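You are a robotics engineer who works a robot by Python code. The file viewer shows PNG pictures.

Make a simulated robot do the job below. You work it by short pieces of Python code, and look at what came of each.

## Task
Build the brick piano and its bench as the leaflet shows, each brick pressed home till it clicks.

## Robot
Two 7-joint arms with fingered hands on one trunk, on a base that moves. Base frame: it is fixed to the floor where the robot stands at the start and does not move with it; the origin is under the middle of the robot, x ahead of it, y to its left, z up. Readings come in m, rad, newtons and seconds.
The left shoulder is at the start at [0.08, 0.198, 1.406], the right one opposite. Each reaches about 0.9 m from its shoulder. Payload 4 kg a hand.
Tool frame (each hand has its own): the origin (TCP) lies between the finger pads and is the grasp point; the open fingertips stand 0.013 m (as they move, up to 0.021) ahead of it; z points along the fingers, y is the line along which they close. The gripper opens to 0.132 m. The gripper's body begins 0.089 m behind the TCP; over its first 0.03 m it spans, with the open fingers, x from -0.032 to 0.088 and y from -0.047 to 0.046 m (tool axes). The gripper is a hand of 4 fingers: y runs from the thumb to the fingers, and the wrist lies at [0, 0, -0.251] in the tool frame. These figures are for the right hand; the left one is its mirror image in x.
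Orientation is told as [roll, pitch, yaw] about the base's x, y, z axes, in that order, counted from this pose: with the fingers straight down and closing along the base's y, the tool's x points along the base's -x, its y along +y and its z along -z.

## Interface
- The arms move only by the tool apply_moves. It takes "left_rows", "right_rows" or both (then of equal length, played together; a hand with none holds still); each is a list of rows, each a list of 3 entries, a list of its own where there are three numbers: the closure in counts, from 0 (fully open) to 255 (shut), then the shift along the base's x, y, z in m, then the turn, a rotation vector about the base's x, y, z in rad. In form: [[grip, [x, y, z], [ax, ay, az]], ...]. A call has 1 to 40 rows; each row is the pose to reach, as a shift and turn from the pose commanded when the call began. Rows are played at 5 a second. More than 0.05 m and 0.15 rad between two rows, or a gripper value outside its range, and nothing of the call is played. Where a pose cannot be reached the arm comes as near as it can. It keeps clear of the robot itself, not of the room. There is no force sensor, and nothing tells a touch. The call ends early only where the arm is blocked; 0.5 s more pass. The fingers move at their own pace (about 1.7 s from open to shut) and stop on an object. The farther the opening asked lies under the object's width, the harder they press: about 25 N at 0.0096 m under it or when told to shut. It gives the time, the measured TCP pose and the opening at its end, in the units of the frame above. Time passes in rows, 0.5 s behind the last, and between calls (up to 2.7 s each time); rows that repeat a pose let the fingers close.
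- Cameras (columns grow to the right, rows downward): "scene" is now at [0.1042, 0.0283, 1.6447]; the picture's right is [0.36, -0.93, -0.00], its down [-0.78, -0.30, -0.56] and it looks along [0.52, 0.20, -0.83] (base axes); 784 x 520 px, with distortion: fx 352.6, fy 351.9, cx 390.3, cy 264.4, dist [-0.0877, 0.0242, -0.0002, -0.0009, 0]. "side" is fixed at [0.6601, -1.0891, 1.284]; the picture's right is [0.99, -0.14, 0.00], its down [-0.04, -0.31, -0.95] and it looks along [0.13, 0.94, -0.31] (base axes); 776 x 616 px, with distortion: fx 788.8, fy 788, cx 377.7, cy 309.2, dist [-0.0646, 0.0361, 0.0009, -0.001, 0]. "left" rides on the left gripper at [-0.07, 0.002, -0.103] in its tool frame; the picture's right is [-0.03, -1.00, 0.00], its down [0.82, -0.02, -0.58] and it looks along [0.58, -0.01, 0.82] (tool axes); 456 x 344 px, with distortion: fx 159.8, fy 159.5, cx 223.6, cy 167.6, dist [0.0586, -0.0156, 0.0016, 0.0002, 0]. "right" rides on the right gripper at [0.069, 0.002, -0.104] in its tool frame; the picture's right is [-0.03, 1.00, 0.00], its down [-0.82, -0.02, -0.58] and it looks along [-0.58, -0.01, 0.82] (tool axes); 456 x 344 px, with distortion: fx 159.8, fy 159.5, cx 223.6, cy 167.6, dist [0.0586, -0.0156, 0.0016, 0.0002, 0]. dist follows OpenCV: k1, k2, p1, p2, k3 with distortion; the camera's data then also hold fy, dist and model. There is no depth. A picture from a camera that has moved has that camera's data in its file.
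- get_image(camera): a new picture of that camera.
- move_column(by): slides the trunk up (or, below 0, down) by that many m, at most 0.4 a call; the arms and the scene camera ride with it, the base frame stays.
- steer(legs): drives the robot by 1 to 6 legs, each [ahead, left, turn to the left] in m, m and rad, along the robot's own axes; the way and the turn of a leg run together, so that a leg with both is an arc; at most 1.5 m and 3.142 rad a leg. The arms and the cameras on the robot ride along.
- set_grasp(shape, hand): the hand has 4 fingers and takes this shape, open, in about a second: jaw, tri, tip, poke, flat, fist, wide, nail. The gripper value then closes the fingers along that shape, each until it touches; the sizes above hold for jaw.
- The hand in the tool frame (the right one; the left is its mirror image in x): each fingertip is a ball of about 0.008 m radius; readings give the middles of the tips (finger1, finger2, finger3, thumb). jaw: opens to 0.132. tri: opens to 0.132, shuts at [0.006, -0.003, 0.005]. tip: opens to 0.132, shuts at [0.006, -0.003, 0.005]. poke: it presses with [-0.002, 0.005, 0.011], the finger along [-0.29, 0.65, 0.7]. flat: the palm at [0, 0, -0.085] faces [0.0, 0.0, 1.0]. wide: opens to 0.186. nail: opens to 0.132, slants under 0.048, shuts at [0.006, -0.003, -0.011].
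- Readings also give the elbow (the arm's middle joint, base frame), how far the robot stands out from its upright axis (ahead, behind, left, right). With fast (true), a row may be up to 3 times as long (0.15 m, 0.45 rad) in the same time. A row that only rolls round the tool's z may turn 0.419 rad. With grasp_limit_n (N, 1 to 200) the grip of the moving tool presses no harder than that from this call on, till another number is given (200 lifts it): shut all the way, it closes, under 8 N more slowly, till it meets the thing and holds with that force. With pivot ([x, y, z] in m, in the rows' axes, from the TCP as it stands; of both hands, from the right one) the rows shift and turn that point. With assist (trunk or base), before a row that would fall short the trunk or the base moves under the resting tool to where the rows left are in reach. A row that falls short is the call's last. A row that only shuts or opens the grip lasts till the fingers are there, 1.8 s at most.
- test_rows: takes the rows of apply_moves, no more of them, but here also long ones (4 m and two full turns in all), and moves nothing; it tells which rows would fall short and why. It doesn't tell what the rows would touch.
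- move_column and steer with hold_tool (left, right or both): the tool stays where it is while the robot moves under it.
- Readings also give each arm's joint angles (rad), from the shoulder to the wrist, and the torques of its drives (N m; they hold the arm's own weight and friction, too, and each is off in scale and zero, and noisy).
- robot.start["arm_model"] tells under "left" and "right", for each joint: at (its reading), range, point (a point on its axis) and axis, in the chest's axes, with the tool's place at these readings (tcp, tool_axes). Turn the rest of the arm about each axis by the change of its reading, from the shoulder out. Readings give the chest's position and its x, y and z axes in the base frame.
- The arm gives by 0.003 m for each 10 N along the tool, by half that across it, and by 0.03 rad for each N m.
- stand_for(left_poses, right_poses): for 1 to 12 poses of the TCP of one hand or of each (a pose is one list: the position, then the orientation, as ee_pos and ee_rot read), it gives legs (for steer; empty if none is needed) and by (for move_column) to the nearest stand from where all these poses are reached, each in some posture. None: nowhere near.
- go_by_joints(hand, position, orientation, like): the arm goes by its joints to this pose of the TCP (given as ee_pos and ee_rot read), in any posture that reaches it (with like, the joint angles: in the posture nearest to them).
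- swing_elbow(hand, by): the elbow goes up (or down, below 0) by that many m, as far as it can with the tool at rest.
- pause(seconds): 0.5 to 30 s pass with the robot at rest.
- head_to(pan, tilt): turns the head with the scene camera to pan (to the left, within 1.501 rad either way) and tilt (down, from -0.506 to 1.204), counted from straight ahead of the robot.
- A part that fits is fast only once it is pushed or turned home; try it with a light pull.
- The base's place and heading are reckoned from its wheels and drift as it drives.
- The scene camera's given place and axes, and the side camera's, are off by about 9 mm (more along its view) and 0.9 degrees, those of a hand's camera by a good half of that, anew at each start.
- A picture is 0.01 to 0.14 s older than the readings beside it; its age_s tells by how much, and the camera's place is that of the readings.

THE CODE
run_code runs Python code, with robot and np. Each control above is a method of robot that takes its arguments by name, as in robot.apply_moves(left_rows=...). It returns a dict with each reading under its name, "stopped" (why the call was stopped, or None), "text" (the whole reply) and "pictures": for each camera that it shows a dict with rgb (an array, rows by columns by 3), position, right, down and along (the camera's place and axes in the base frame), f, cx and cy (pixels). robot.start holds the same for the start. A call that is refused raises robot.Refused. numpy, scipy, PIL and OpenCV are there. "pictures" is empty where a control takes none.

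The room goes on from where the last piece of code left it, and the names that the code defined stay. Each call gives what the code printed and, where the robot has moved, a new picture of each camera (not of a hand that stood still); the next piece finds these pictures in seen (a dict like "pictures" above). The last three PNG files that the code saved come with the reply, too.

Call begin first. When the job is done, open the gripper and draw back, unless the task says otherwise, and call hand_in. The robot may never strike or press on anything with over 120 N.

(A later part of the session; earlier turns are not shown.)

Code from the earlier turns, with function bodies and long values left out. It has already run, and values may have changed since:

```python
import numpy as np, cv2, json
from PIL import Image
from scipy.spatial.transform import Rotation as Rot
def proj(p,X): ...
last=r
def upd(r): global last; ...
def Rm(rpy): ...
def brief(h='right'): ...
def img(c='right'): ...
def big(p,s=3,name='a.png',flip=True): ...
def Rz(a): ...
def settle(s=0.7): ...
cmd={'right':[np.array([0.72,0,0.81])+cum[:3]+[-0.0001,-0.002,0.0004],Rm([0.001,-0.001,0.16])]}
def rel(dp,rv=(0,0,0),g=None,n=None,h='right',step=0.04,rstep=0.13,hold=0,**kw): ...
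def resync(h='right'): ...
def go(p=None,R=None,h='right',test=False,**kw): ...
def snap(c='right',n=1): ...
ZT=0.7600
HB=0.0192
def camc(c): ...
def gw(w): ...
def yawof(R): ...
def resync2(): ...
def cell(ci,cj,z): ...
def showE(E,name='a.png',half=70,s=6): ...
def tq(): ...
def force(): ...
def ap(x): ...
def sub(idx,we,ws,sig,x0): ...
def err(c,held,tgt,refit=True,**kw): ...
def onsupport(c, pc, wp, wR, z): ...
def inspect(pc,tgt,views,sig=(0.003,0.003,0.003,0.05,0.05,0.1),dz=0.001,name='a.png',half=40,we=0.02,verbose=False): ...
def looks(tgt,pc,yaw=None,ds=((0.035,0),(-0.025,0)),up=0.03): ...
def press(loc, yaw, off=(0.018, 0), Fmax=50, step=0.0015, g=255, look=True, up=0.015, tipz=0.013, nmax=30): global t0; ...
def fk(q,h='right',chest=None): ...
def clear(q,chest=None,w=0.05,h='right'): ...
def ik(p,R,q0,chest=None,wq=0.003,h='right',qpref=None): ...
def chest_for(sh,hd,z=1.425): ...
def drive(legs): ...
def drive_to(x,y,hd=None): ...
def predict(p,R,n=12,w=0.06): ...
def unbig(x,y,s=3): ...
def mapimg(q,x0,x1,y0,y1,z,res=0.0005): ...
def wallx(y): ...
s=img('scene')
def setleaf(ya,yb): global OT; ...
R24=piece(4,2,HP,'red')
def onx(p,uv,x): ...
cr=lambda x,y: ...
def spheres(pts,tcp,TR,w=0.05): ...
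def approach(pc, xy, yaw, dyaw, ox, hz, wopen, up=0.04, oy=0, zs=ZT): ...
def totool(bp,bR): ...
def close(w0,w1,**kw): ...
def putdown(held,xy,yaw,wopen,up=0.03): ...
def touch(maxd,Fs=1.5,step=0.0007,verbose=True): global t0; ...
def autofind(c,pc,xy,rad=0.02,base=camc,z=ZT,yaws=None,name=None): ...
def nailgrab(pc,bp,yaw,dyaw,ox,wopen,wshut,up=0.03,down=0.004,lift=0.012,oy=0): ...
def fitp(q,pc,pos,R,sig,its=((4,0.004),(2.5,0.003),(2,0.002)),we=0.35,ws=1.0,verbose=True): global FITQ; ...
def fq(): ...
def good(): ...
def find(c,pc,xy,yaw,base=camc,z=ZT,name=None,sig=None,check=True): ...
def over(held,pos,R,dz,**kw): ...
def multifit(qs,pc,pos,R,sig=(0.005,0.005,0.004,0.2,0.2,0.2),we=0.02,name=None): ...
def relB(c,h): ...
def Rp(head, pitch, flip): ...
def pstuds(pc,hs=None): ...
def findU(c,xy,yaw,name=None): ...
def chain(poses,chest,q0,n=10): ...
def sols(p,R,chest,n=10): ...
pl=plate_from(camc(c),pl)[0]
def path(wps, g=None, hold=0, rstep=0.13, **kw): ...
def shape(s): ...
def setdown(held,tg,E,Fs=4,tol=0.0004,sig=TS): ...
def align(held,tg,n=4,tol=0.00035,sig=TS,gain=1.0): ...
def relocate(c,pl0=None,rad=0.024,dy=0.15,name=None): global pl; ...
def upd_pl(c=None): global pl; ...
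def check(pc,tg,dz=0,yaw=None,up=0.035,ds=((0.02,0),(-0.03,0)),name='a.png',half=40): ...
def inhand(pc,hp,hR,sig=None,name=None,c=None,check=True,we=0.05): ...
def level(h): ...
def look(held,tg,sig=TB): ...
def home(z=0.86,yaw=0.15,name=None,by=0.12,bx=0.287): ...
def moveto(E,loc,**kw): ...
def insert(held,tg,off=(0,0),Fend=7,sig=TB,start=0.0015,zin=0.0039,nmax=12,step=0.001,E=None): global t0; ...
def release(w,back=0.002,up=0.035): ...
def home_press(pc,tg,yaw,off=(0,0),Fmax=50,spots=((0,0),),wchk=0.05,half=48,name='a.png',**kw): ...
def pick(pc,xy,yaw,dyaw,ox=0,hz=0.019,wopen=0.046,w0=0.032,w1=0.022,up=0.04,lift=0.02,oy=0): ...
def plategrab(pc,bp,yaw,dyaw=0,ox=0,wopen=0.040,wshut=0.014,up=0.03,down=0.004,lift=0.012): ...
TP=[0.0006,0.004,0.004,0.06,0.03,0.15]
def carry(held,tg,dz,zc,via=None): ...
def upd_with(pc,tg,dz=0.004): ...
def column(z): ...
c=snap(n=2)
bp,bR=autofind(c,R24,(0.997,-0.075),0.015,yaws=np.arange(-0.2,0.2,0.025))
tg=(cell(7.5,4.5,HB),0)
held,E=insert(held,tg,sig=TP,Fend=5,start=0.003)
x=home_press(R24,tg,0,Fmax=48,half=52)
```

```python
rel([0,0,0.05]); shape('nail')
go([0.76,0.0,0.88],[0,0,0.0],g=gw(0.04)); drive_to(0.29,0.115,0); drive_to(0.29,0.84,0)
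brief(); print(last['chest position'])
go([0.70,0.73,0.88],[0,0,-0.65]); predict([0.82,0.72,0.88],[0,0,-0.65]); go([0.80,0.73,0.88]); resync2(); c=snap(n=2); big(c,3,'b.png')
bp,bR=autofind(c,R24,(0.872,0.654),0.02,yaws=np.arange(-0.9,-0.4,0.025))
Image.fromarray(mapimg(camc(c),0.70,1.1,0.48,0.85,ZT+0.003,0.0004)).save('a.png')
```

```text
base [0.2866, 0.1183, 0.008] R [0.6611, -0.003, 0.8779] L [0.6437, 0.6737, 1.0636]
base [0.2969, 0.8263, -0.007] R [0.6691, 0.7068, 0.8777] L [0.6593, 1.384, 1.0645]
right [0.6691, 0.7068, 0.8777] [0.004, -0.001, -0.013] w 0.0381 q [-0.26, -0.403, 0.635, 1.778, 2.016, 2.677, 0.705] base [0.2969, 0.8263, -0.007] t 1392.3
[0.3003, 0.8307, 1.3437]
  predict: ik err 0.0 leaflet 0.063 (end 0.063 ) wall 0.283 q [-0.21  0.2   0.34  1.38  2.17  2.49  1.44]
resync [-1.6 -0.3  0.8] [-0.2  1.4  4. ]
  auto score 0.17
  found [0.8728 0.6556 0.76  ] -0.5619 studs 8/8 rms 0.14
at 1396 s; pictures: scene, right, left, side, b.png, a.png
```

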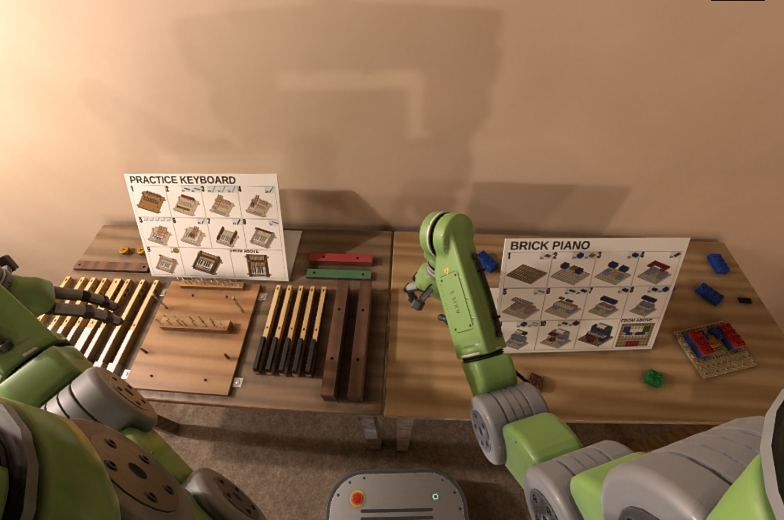

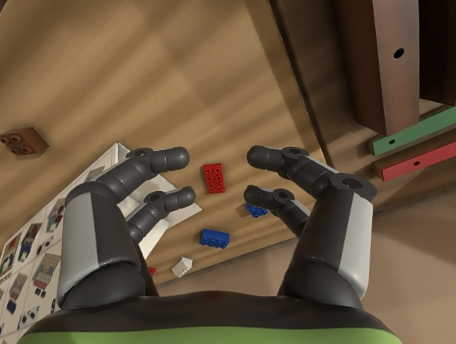

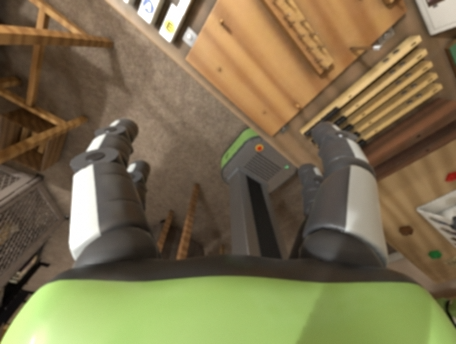

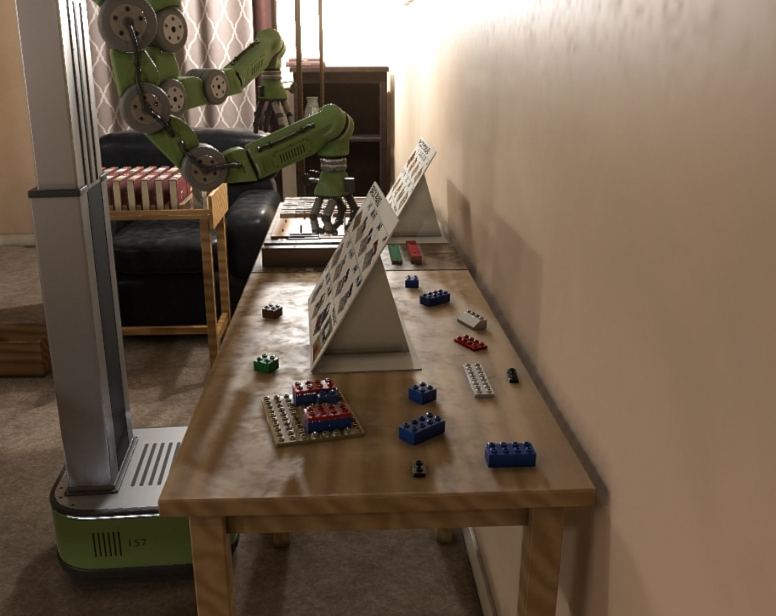

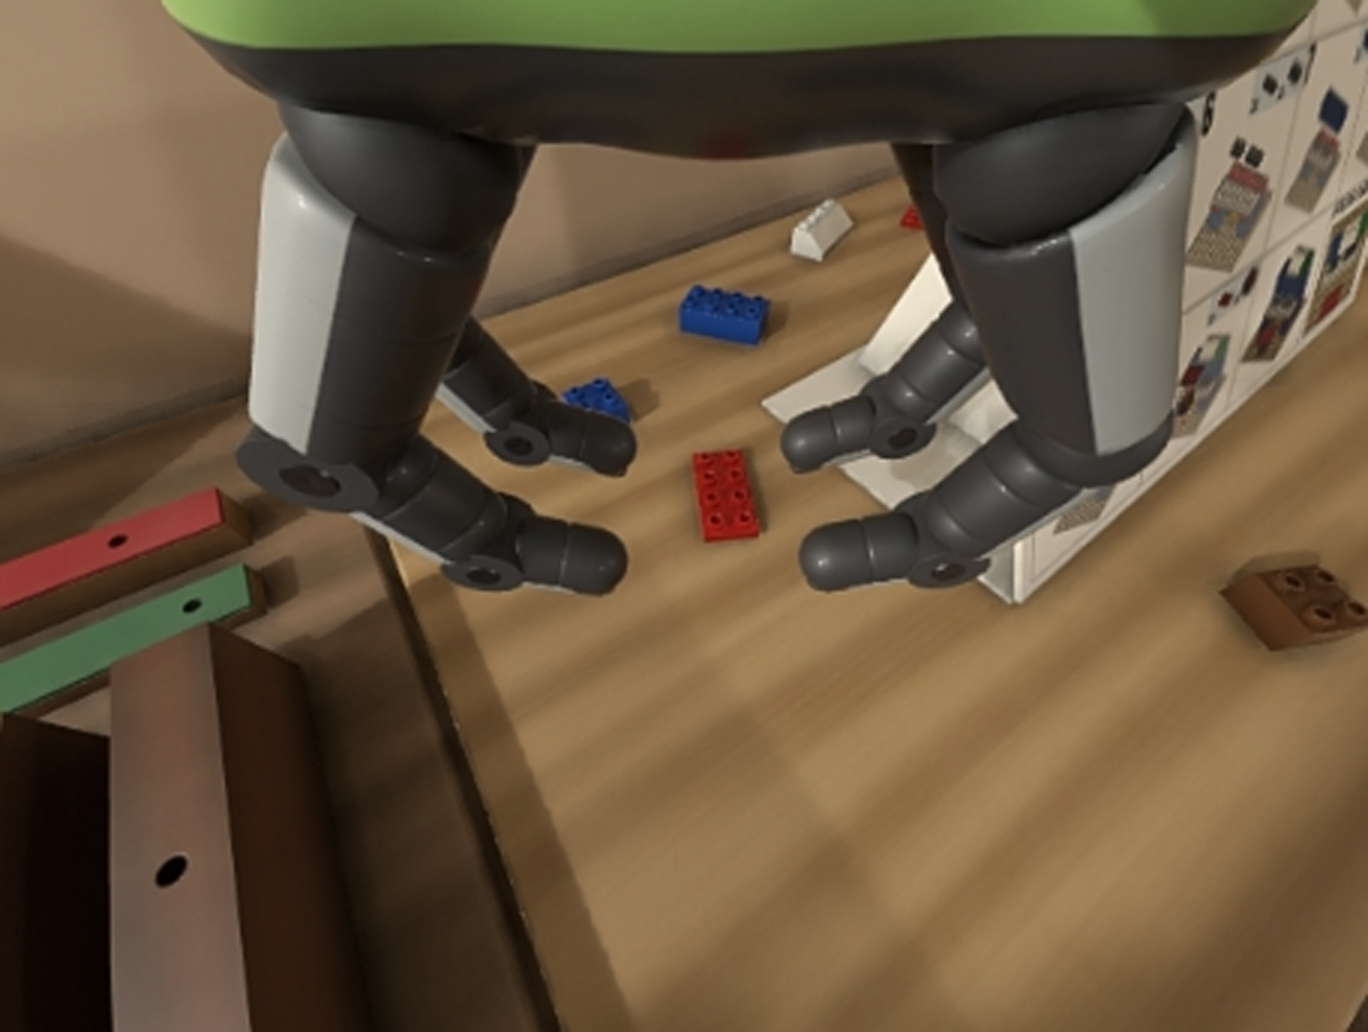

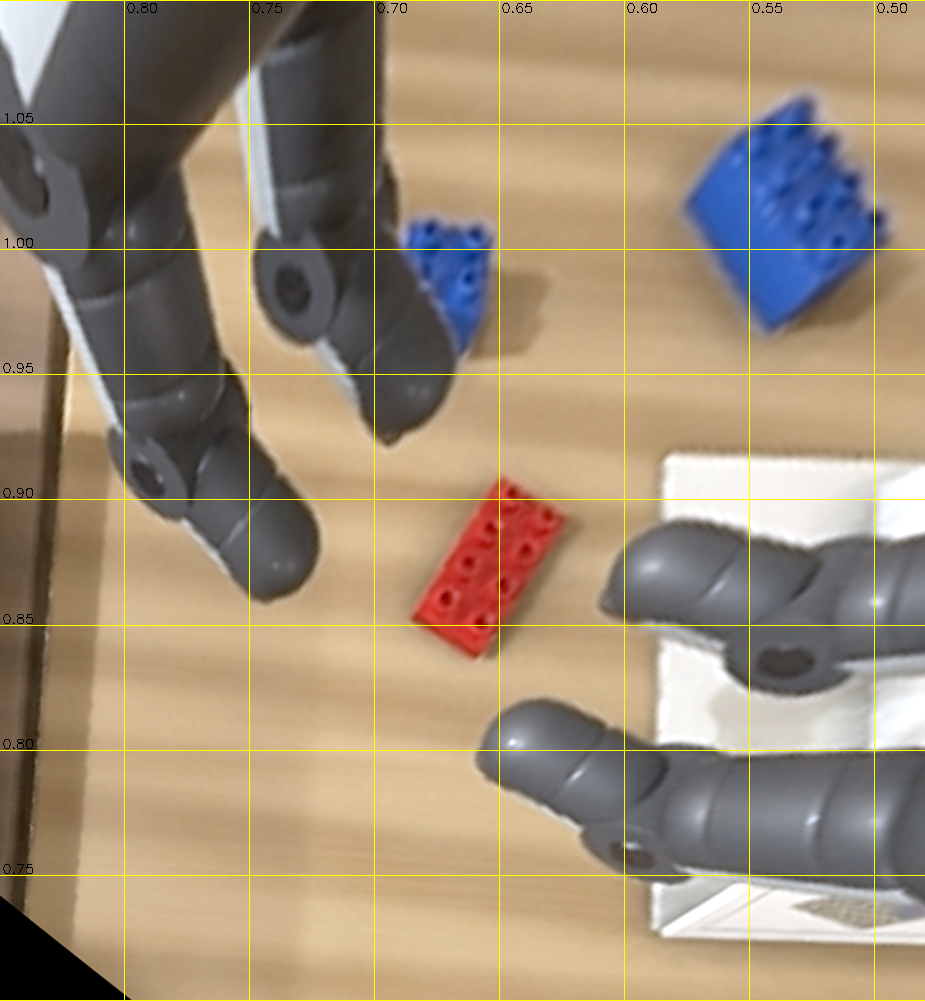

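```python
setleaf(0.153,0.588)
go([0.72,0.66,0.88]); drive_to(0.297,0.97,0)
predict([0.873,0.6556,0.80],[0,0,-0.56]); 
go([0.86,0.72,0.83],[0,0,-0.56]); resync2(); brief()
predict([0.873,0.6556,0.756],[0,0,-0.56])
c=snap(n=2); bp,bR=find(c,R24,(0.873,0.6556),-0.56)
upd(robot.head_to(pan=-0.45,tilt=0.8)); s=img('scene'); Image.fromarray(cv2.resize(s['rgb'][100:400,250:600],None,fx=3,fy=3,interpolation=cv2.INTER_CUBIC)).save('a.png')
```

```text
base [0.2988, 0.9745, -0.004] R [0.7223, 0.8076, 0.8784] L [0.6571, 1.5318, 1.0642]
  predict: ik err 0.0 leaflet 0.023 (end 0.023 ) wall 0.227 q [0.24 0.49 0.1  1.01 2.51 1.94 1.26]
resync [-0.4 -0.4 -0.6] [ 1.3  3.9 -3. ]
right [0.8597, 0.7198, 0.8294] [-0.001, 0.004, -0.563] w 0.0381 q [0.117, 0.354, 0.192, 1.189, 2.389, 2.159, 1.262] base [0.2987, 0.9745, -0.004] t 1402.9
  predict: ik err 0.0 leaflet 0.021 (end 0.021 ) wall 0.227 q [ 0.24  0.57 -0.01  0.88  2.62  1.72  1.36]
  found [0.8716 0.6569 0.76  ] -0.5762 studs 3/8 rms 0.08
Traceback (most recent call last):
  File "code118", line 6, in <module>
    c=snap(n=2); bp,bR=find(c,R24,(0.873,0.6556),-0.56)
                       ~~~~^^^^^^^^^^^^^^^^^^^^^^^^^^^^
  File "code60", line 18, in find
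    if check and not good(): raise RuntimeError('poor fit')
                             ^^^^^^^^^^^^^^^^^^^^^^^^^^^^^^
RuntimeError: poor fit
at 1403 s; pictures: scene, right, left, side, bad.png
```

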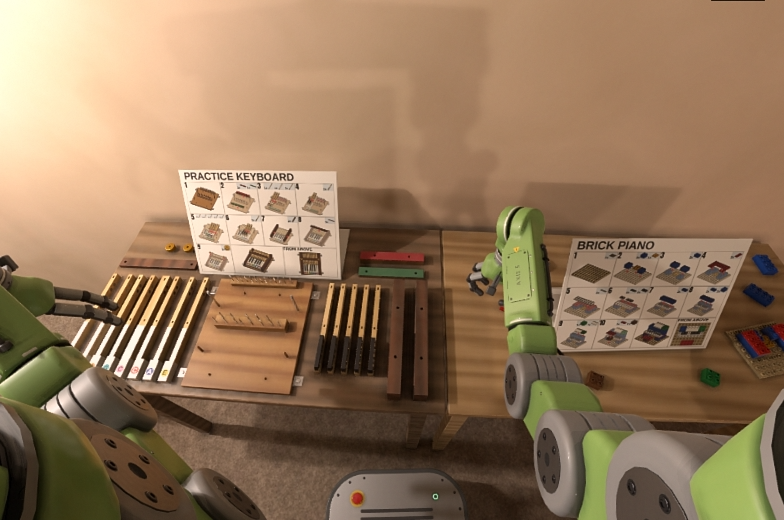

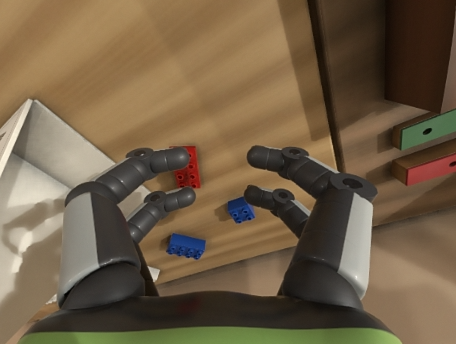

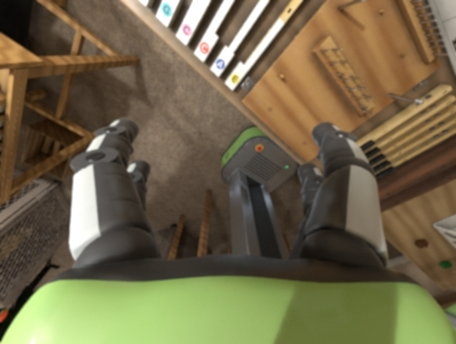

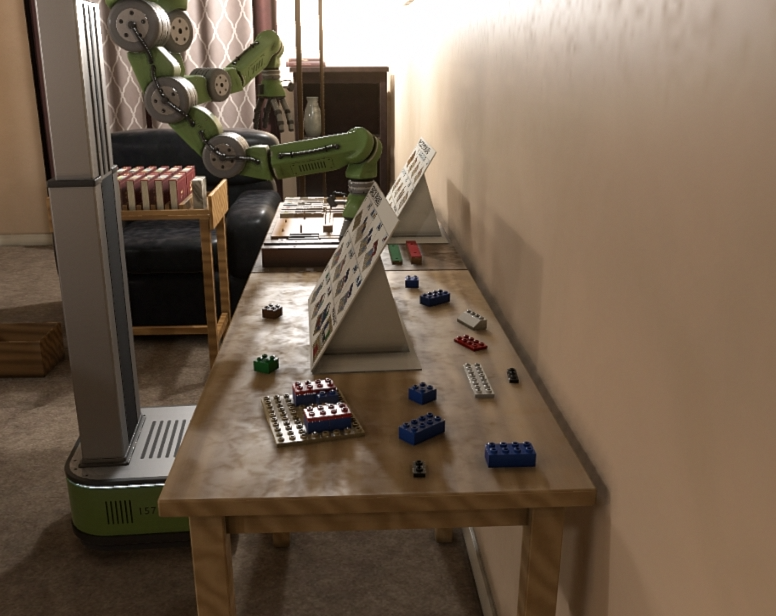

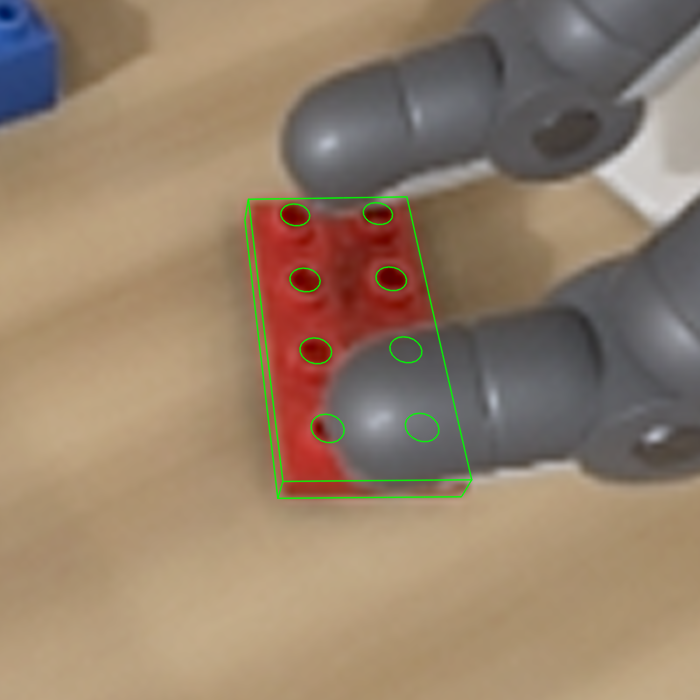

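```python
go([0.868,0.675,0.795],[0,0,-0.57],step=0.02); settle(0.5)
upd(robot.head_to(pan=-0.45,tilt=0.8)); s=img('scene'); 
u=proj(s,np.array([0.875,0.59,1.026]))[0]; print(u); x0,y0=int(u[0]-110),int(u[1]-80)
Image.fromarray(cv2.resize(s['rgb'][y0:y0+200,x0:x0+200],None,fx=4,fy=4,interpolation=cv2.INTER_CUBIC)).save('a.png'); print(clear(np.array(last['right_joint angles'])))
```

```text
[437.8966 261.7843]
(np.float64(0.04229049499424368), np.float64(0.23469941419213347))
at 1406 s; pictures: scene, right, side, a.png
```

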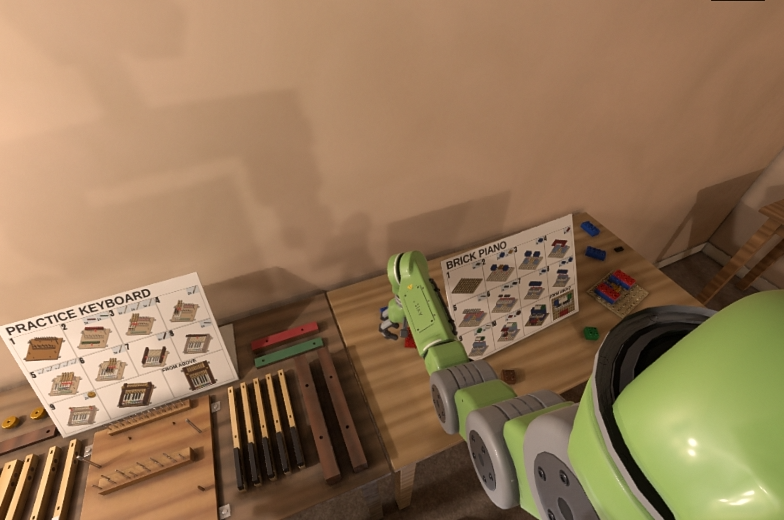

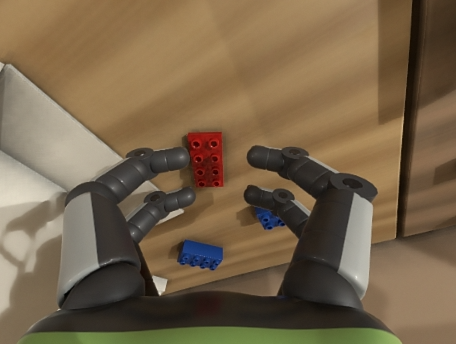

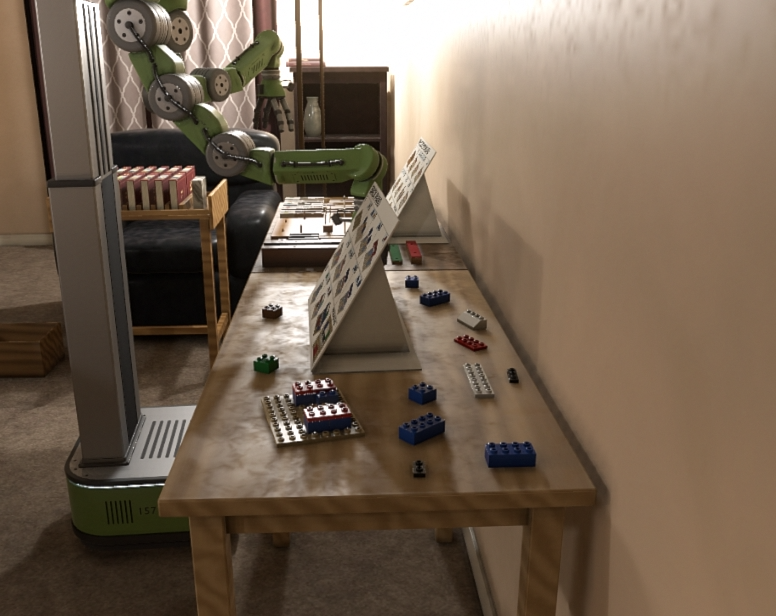

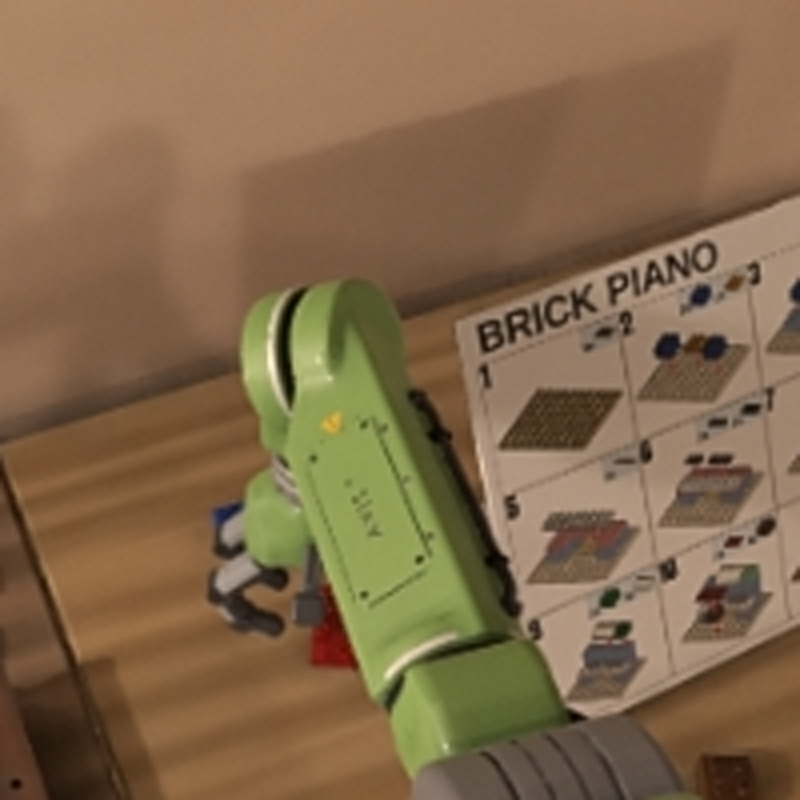

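```python
upd(robot.head_to(pan=0,tilt=0.95))
held=plategrab(R24,(0.8716,0.6569),-0.57)
path([(cmd['right'][0]+[0,0.03,0.02],None,0.02),([0.82,0.72,0.83],None,0.03),([0.672,0.80,0.84],Rm([0,0,0.3]),0.04)])
drive_to(0.29,0.20,0)
go([0.75,0.0,0.85],[0,0,0.3]); settle(0.5); relocate(snap(n=2)); resync2()
tg=(cell(4.5,5.5,HB),np.pi/2)
carry(held,tg,0.016,0.83); upd_with(R24,tg,0.016)
held,E=look(held,tg,TP); showE(E,'b.png')
```

```text
resync [-0.7  0.3  1.1] [-1.8 -4.8  7. ]
  found [0.8728 0.6565 0.76  ] -0.5644 studs 8/8 rms 0.11
  found [0.8726 0.6563 0.76  ] -0.5625 studs 8/8 rms 0.12
  touch [-0.4, -0.1, 0.3, -0.7, 0.0, 1.6] z 0.756
  down force 9.1
  inhand [ 0.21 -0.71 -3.16] [-0.  -0.   2.8] w 0.04 studs 8/8 rms 0.12 t 1417.7
  inhand [-0.26 -0.34 -3.34] [ -8.  -29.1 -18.9] w 0.0267 studs 8/8 rms 0.16 t 1420.7
base [0.2941, 0.193, 0.003] R [0.667, 0.0232, 0.8411] L [0.6495, 0.7538, 1.0638]
  relocate score 0.332 [ 0.7097 -0.0083  0.7708  0.1499]
  plate shift [ 0.6  0.2 -0.7] 0.5 58 0.21
resync [-0.8 -2.2 -0.5] [-1.5  1.6  2. ]
  plate shift [-0.9 -2.2  0.8] 8.9 27 0.1
  e [ 1.13  1.65 14.15] r [ 0. 20.  8.] hp [-0.2 -0.2 -2.3] studs 8/8 rms 0.06 | n 27 0.1 t-c [ 0.  -0.  -0.8]
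at 1436 s; pictures: scene, right, left, side, a.png, b.png
```

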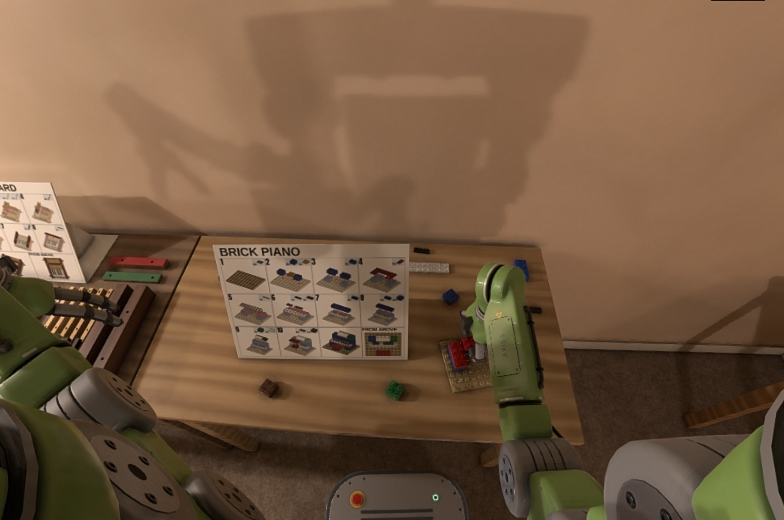

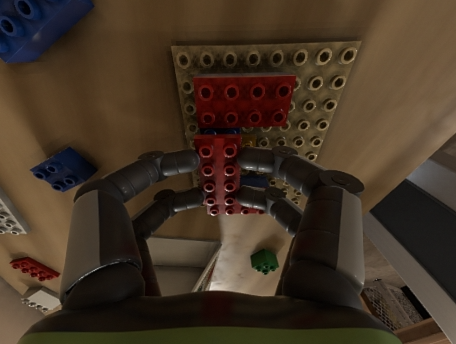

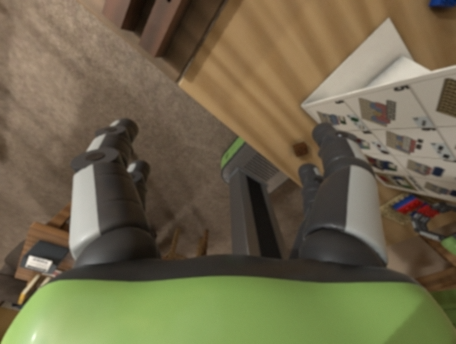

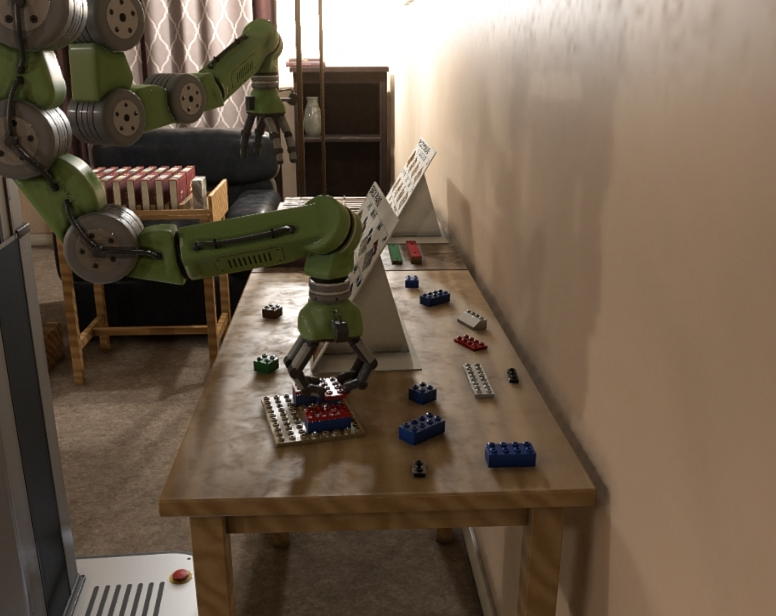

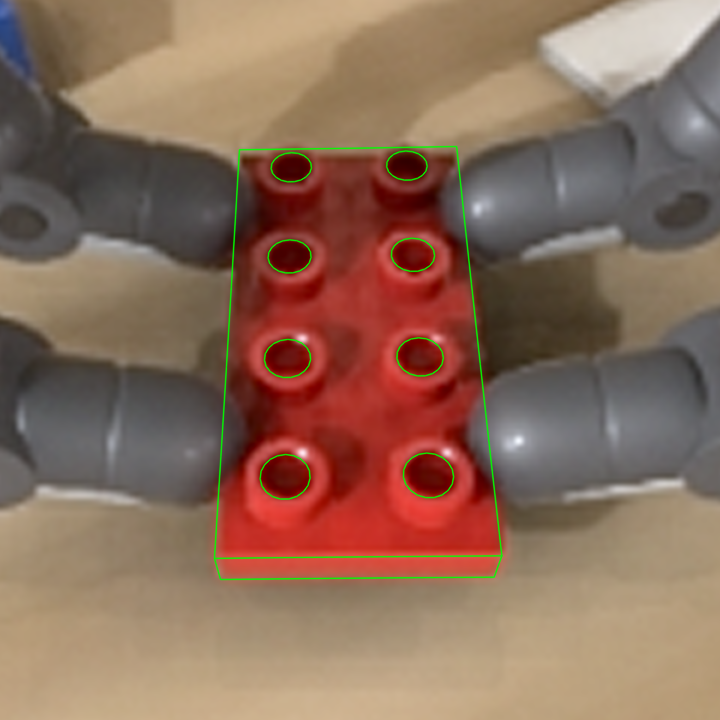

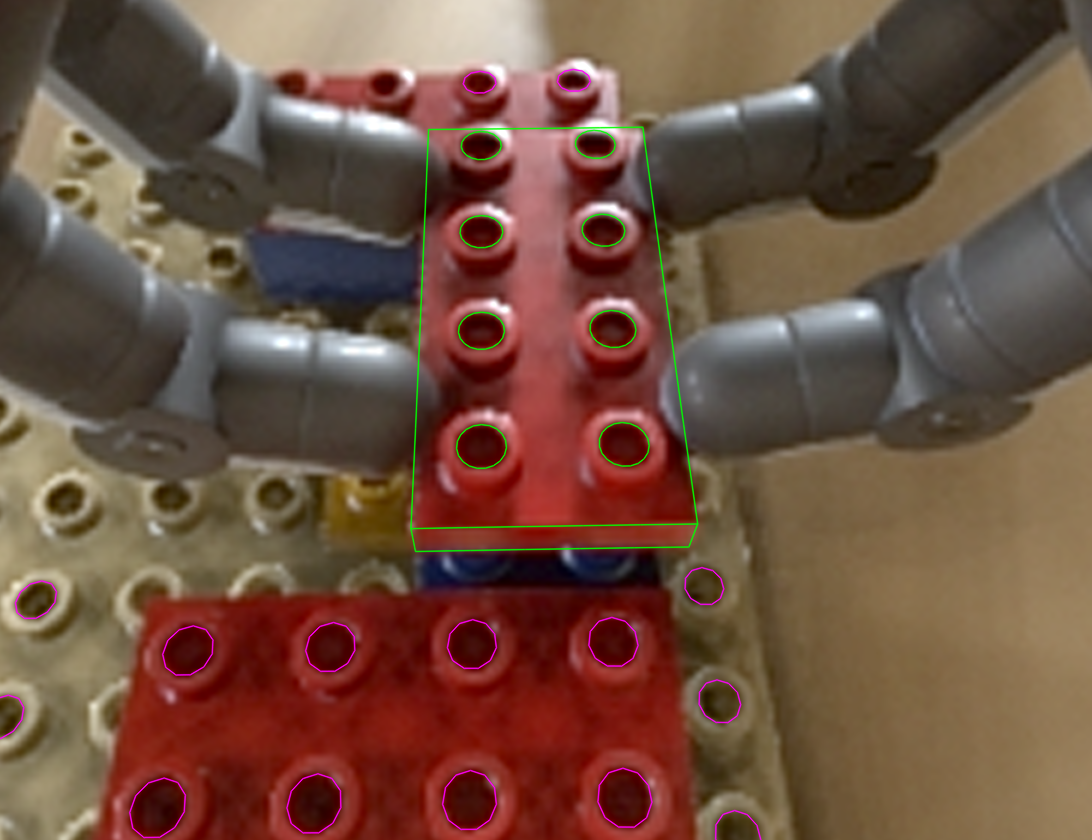

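```python
def tilt(E,ax,ang):
    rv=Rz(pl[3])@np.array(ax,float)*ang; Rn=Rot.from_rotvec(rv).as_matrix(); v=E['tp']-E['wp']; return rel(Rn@v-v,rv,hold=1)
tilt(E,[1,0,0],0.04); settle(0.5); held,E=look(held,tg,TP)
moveto(E,[0,0.0013,0.009],step=0.004,hold=1); settle(0.5); held,E=look(held,tg,TP); t0=tq()[3]
moveto(E,[0,0.0013,0.0058],step=0.002,hold=1); settle(0.5); print('F',round(force(),1)); held,E=look(held,tg,TP)
moveto(E,[0,0.0,0.0058],n=3,hold=1); settle(0.5); print('F',round(force(),1)); held,E=look(held,tg,TP)
showE(E,'b.png')
```

```text
e [ 1.81  1.41 14.12] r [40. 18. 15.] hp [-0.1 -0.2 -2.3] studs 8/8 rms 0.06 | n 27 0.13 t-c [ 0.7 -0.1 -0.9]
  e [-0.77  1.95  8.38] r [51. 37. -2.] hp [-0.2 -0.3 -1.8] studs 8/8 rms 0.07 | n 25 0.13 t-c [-0.2  0.3 -1. ]
F 0.2
  e [-0.31  0.45  6.01] r [51. 41. -3.] hp [-0.2 -0.3 -1.8] studs 8/8 rms 0.07 | n 26 0.12 t-c [-0.4 -0.6 -0.7]
F 0.3
  e [0.65 1.15 5.42] r [53. 41. -4.] hp [-0.3 -0.3 -1.7] studs 8/8 rms 0.07 | n 26 0.13 t-c [ 0.   0.5 -1. ]
at 1442 s; pictures: scene, right, side, b.png
```

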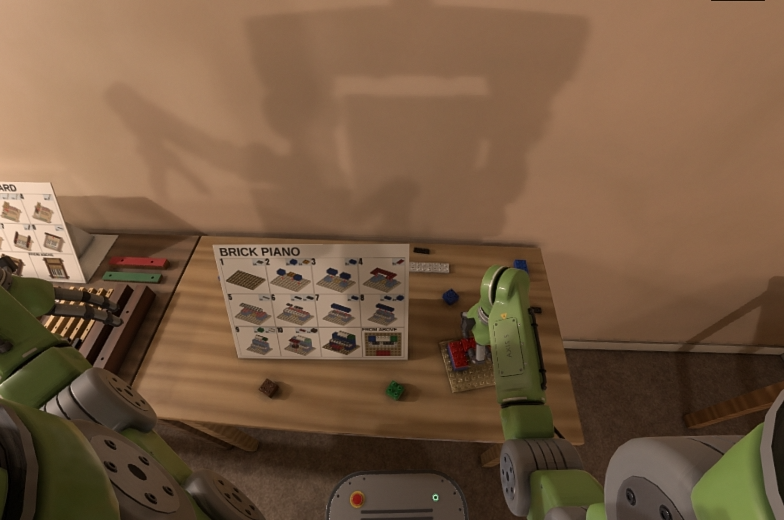

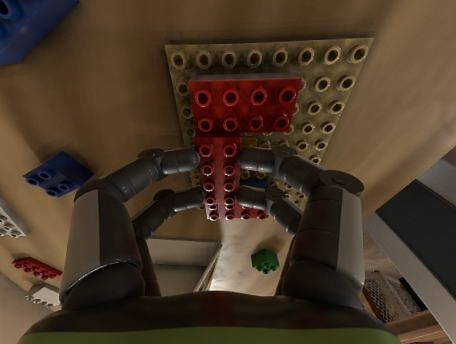

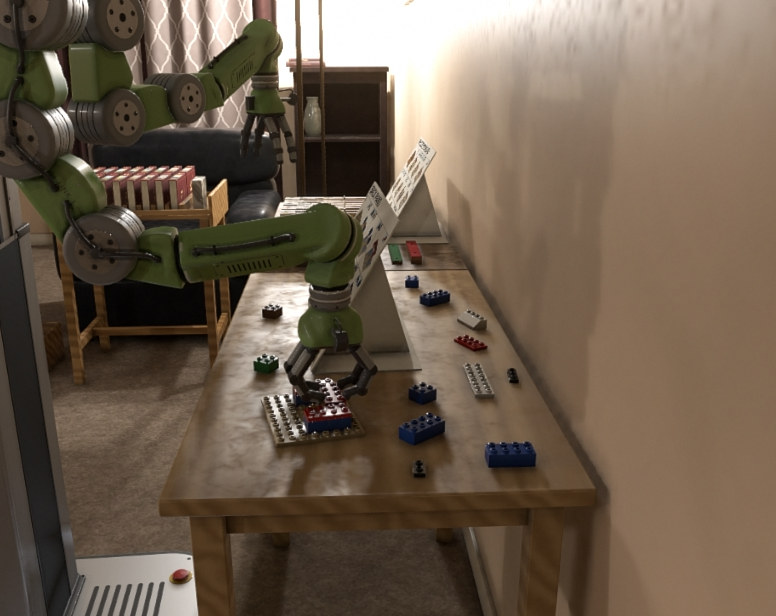

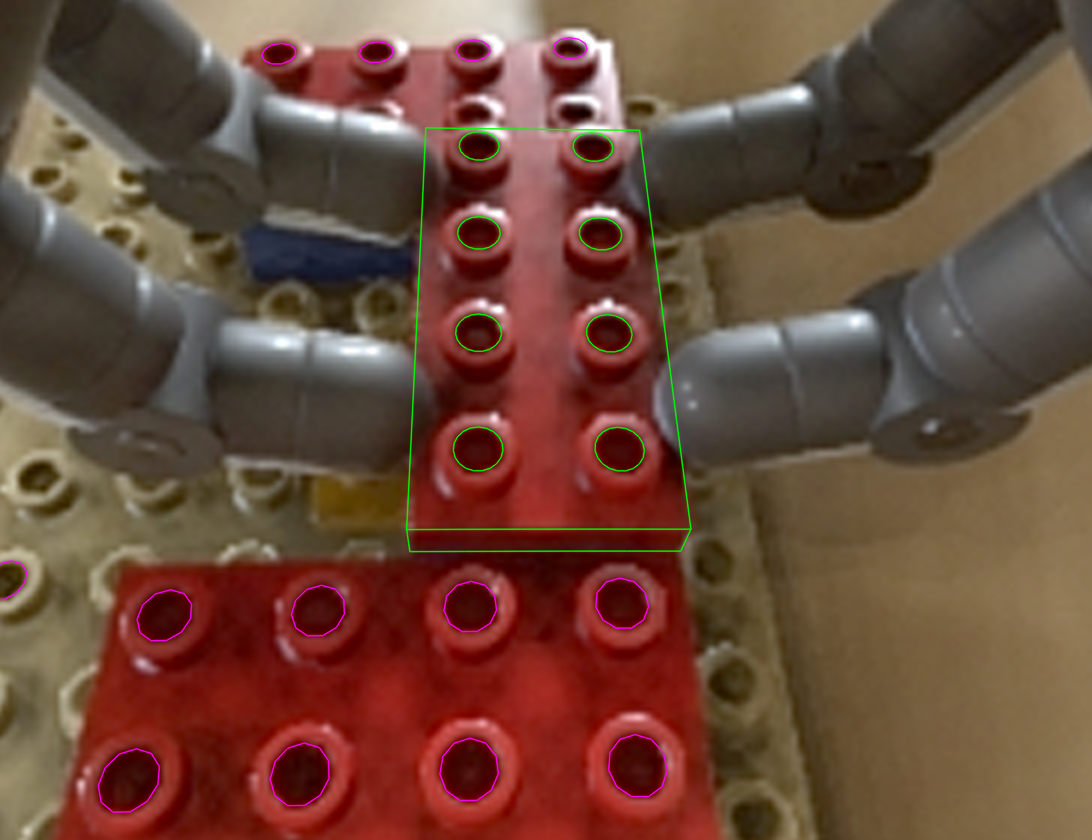

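```python
def servo(E,loc,gain=0.6,rv=(0,0,0),dz=None):
    a=-E['er'][2]*gain; Rn=Rot.from_rotvec(Rz(pl[3])@np.array(rv,float)).as_matrix()@Rz(a); v=E['tp']-E['wp']
    d=Rz(pl[3])@(np.array(loc)-E['e'])*gain
    if dz is not None: d[2]=dz
    rel(d+Rn@v-v,Rot.from_matrix(Rn).as_rotvec(),hold=1); settle(0.5)
for i in range(3):
    servo(E,[0,-0.0001,0.0056],0.7); print('F %4.1f'%force(),end=''); held,E=look(held,tg,TP)
    if abs(E['e'][0])<0.0004 and E['e'][1]<0.0004: break
for i in range(2):
    servo(E,[0,0.0001,0],0.5,rv=(-0.022,-0.008,0),dz=-0.0007); print('F %4.1f'%force(),end=''); held,E=look(held,tg,TP)
for i in range(5):
    servo(E,[0,0.0002,0],0.5,dz=-0.0008); F=force(); print('F %4.1f'%F,end=''); held,E=look(held,tg,TP)
    if F>4: break
showE(E,'b.png')
```

```text
F  0.1  e [0.28 0.54 6.07] r [51. 43.  7.] hp [-0.3 -0.3 -1.7] studs 8/8 rms 0.07 | n 26 0.13 t-c [ 0.1  0.9 -0.5]
F  0.1  e [0.08 0.51 5.58] r [50. 43. -2.] hp [-0.3 -0.3 -1.7] studs 8/8 rms 0.07 | n 26 0.13 t-c [ 0.   1.3 -0.7]
F  0.3  e [-0.2   0.69  5.11] r [52. 42.  3.] hp [-0.5 -0.3 -1.6] studs 8/8 rms 0.07 | n 26 0.13 t-c [-0.3  1.7 -1.1]
F  0.5  e [0.46 0.7  4.64] r [32. 37.  3.] hp [-0.5 -0.3 -1.6] studs 8/8 rms 0.08 | n 26 0.13 t-c [ 0.2  2.1 -0.8]
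F  0.4  e [-0.4   0.42  3.98] r [22. 33.  3.] hp [-0.3 -0.3 -1.3] studs 8/8 rms 0.08 | n 29 0.13 t-c [-0.4  2.1 -0.5]
F  2.3  e [0.07 0.53 3.01] r [23. 30.  0.] hp [-0.1 -0.2 -1.4] studs 8/8 rms 0.09 | n 29 0.14 t-c [-0.1  2.6 -0.8]
F  2.5  e [0.04 0.52 2.98] r [23. 32.  1.] hp [-0.1 -0.2 -1.5] studs 8/8 rms 0.09 | n 28 0.12 t-c [-0.1  2.8 -0.1]
F  5.0  e [0.05 0.57 2.62] r [21. 32.  0.] hp [-0.1 -0.2 -1.4] studs 8/8 rms 0.09 | n 29 0.14 t-c [-0.1  2.9  0.4]
at 1454 s; pictures: scene, right, side, b.png
```

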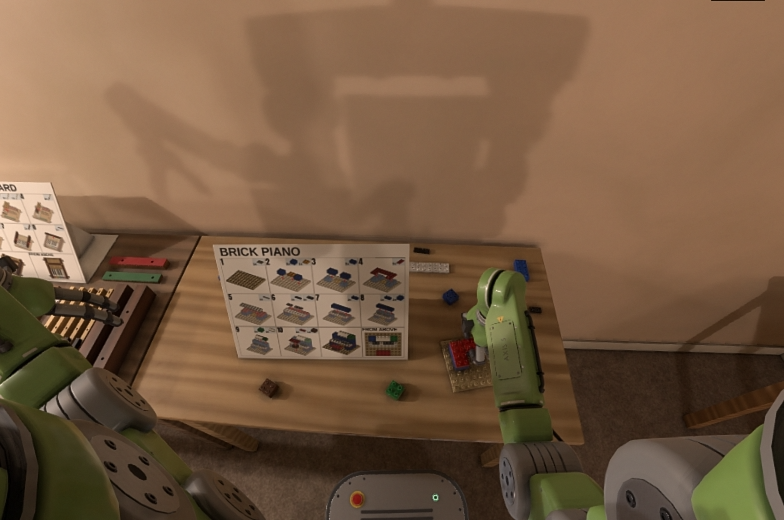

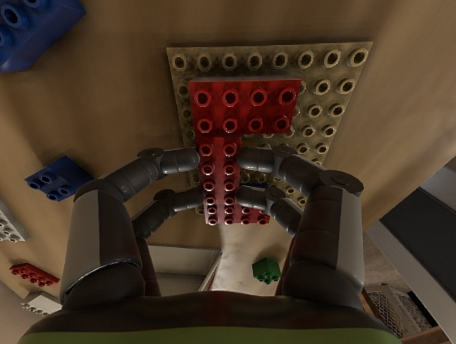

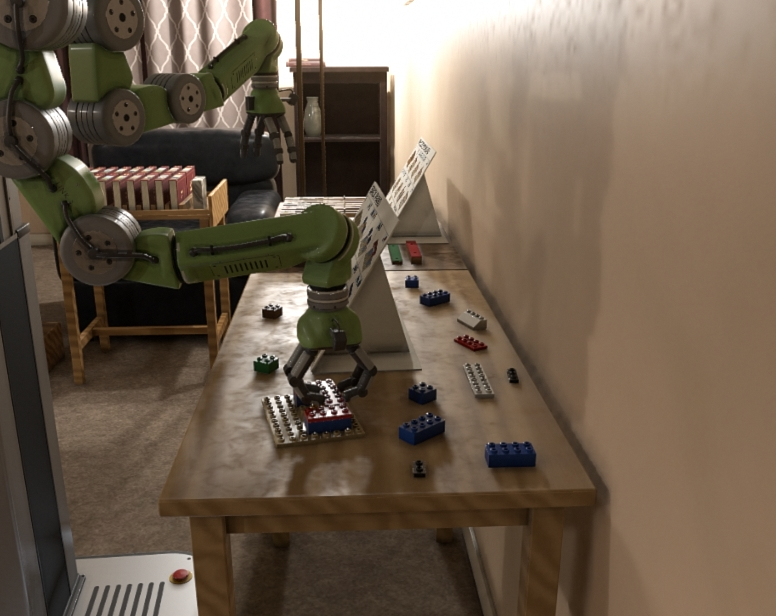

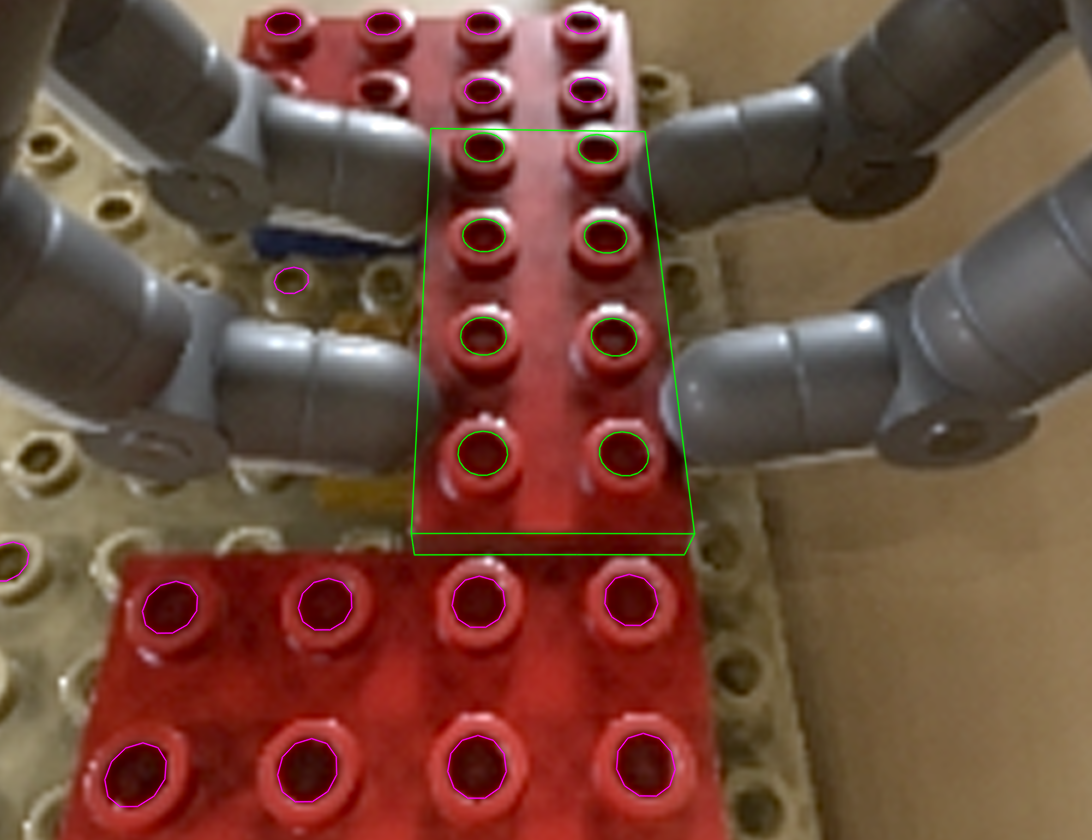

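```python
release(0.040,back=0.0015,up=0.03)
go(cmd['right'][0],[0,0,pl[3]+np.pi/2]); settle(0.5); upd_with(R24,tg)
x=check(R24,tg,0.003,half=52,name='b.png',up=0.02)
assert np.abs(x[:2]).max()<0.0007 and x[2]<0.0041
rel([0,0,0.025]); shape('jaw'); settle(0.5); upd_with(R24,tg)
x=home_press(R24,tg,np.pi/2,Fmax=42,half=52)
```

```text
plate shift [ 0.5 -2.3  0.7] -7.4 34 0.1
INSPECT mm [ 0.   -0.09  3.25] top [ 0.3  -0.14] mrad [ 5.  28.  -0.8] [(131, 8), (76, 8)] 0.03 loc [(41, 0.11), (30, 0.14)]
  plate shift [-0.3 -0.1  1. ] 0.0 61 0.16
 press offset [-1.5  0.5  2.9] 32
(2.5, 2.8, 6.85, 4.4) (5.0, 4.9, 0.65, 4.4) (7.5, 10.0, 5.15, 4.4) (10.0, 16.0, 0.2, 4.4) (12.5, 21.3, -0.87, 4.4) (15.0, 25.9, 2.3, 4.4) (17.5, 31.6, 2.65, 4.4) (20.0, 34.5, 0.71, 4.4) (22.5, 41.1, -1.46, 4.4) (25.0, 44.4, 0.58, 4.4)
  plate shift [-4.1 -3.3  0.2] -6.4 30 0.26
INSPECT mm [-2.35  0.14  2.12] top [0.39 0.11] mrad [  2.5 258.8  -5.2] [(51, 5), (20, 6)] 0.158 loc [(30, 0.32), (21, 0.21)]
at 1486 s; pictures: scene, right, side, b.png, a.png
```

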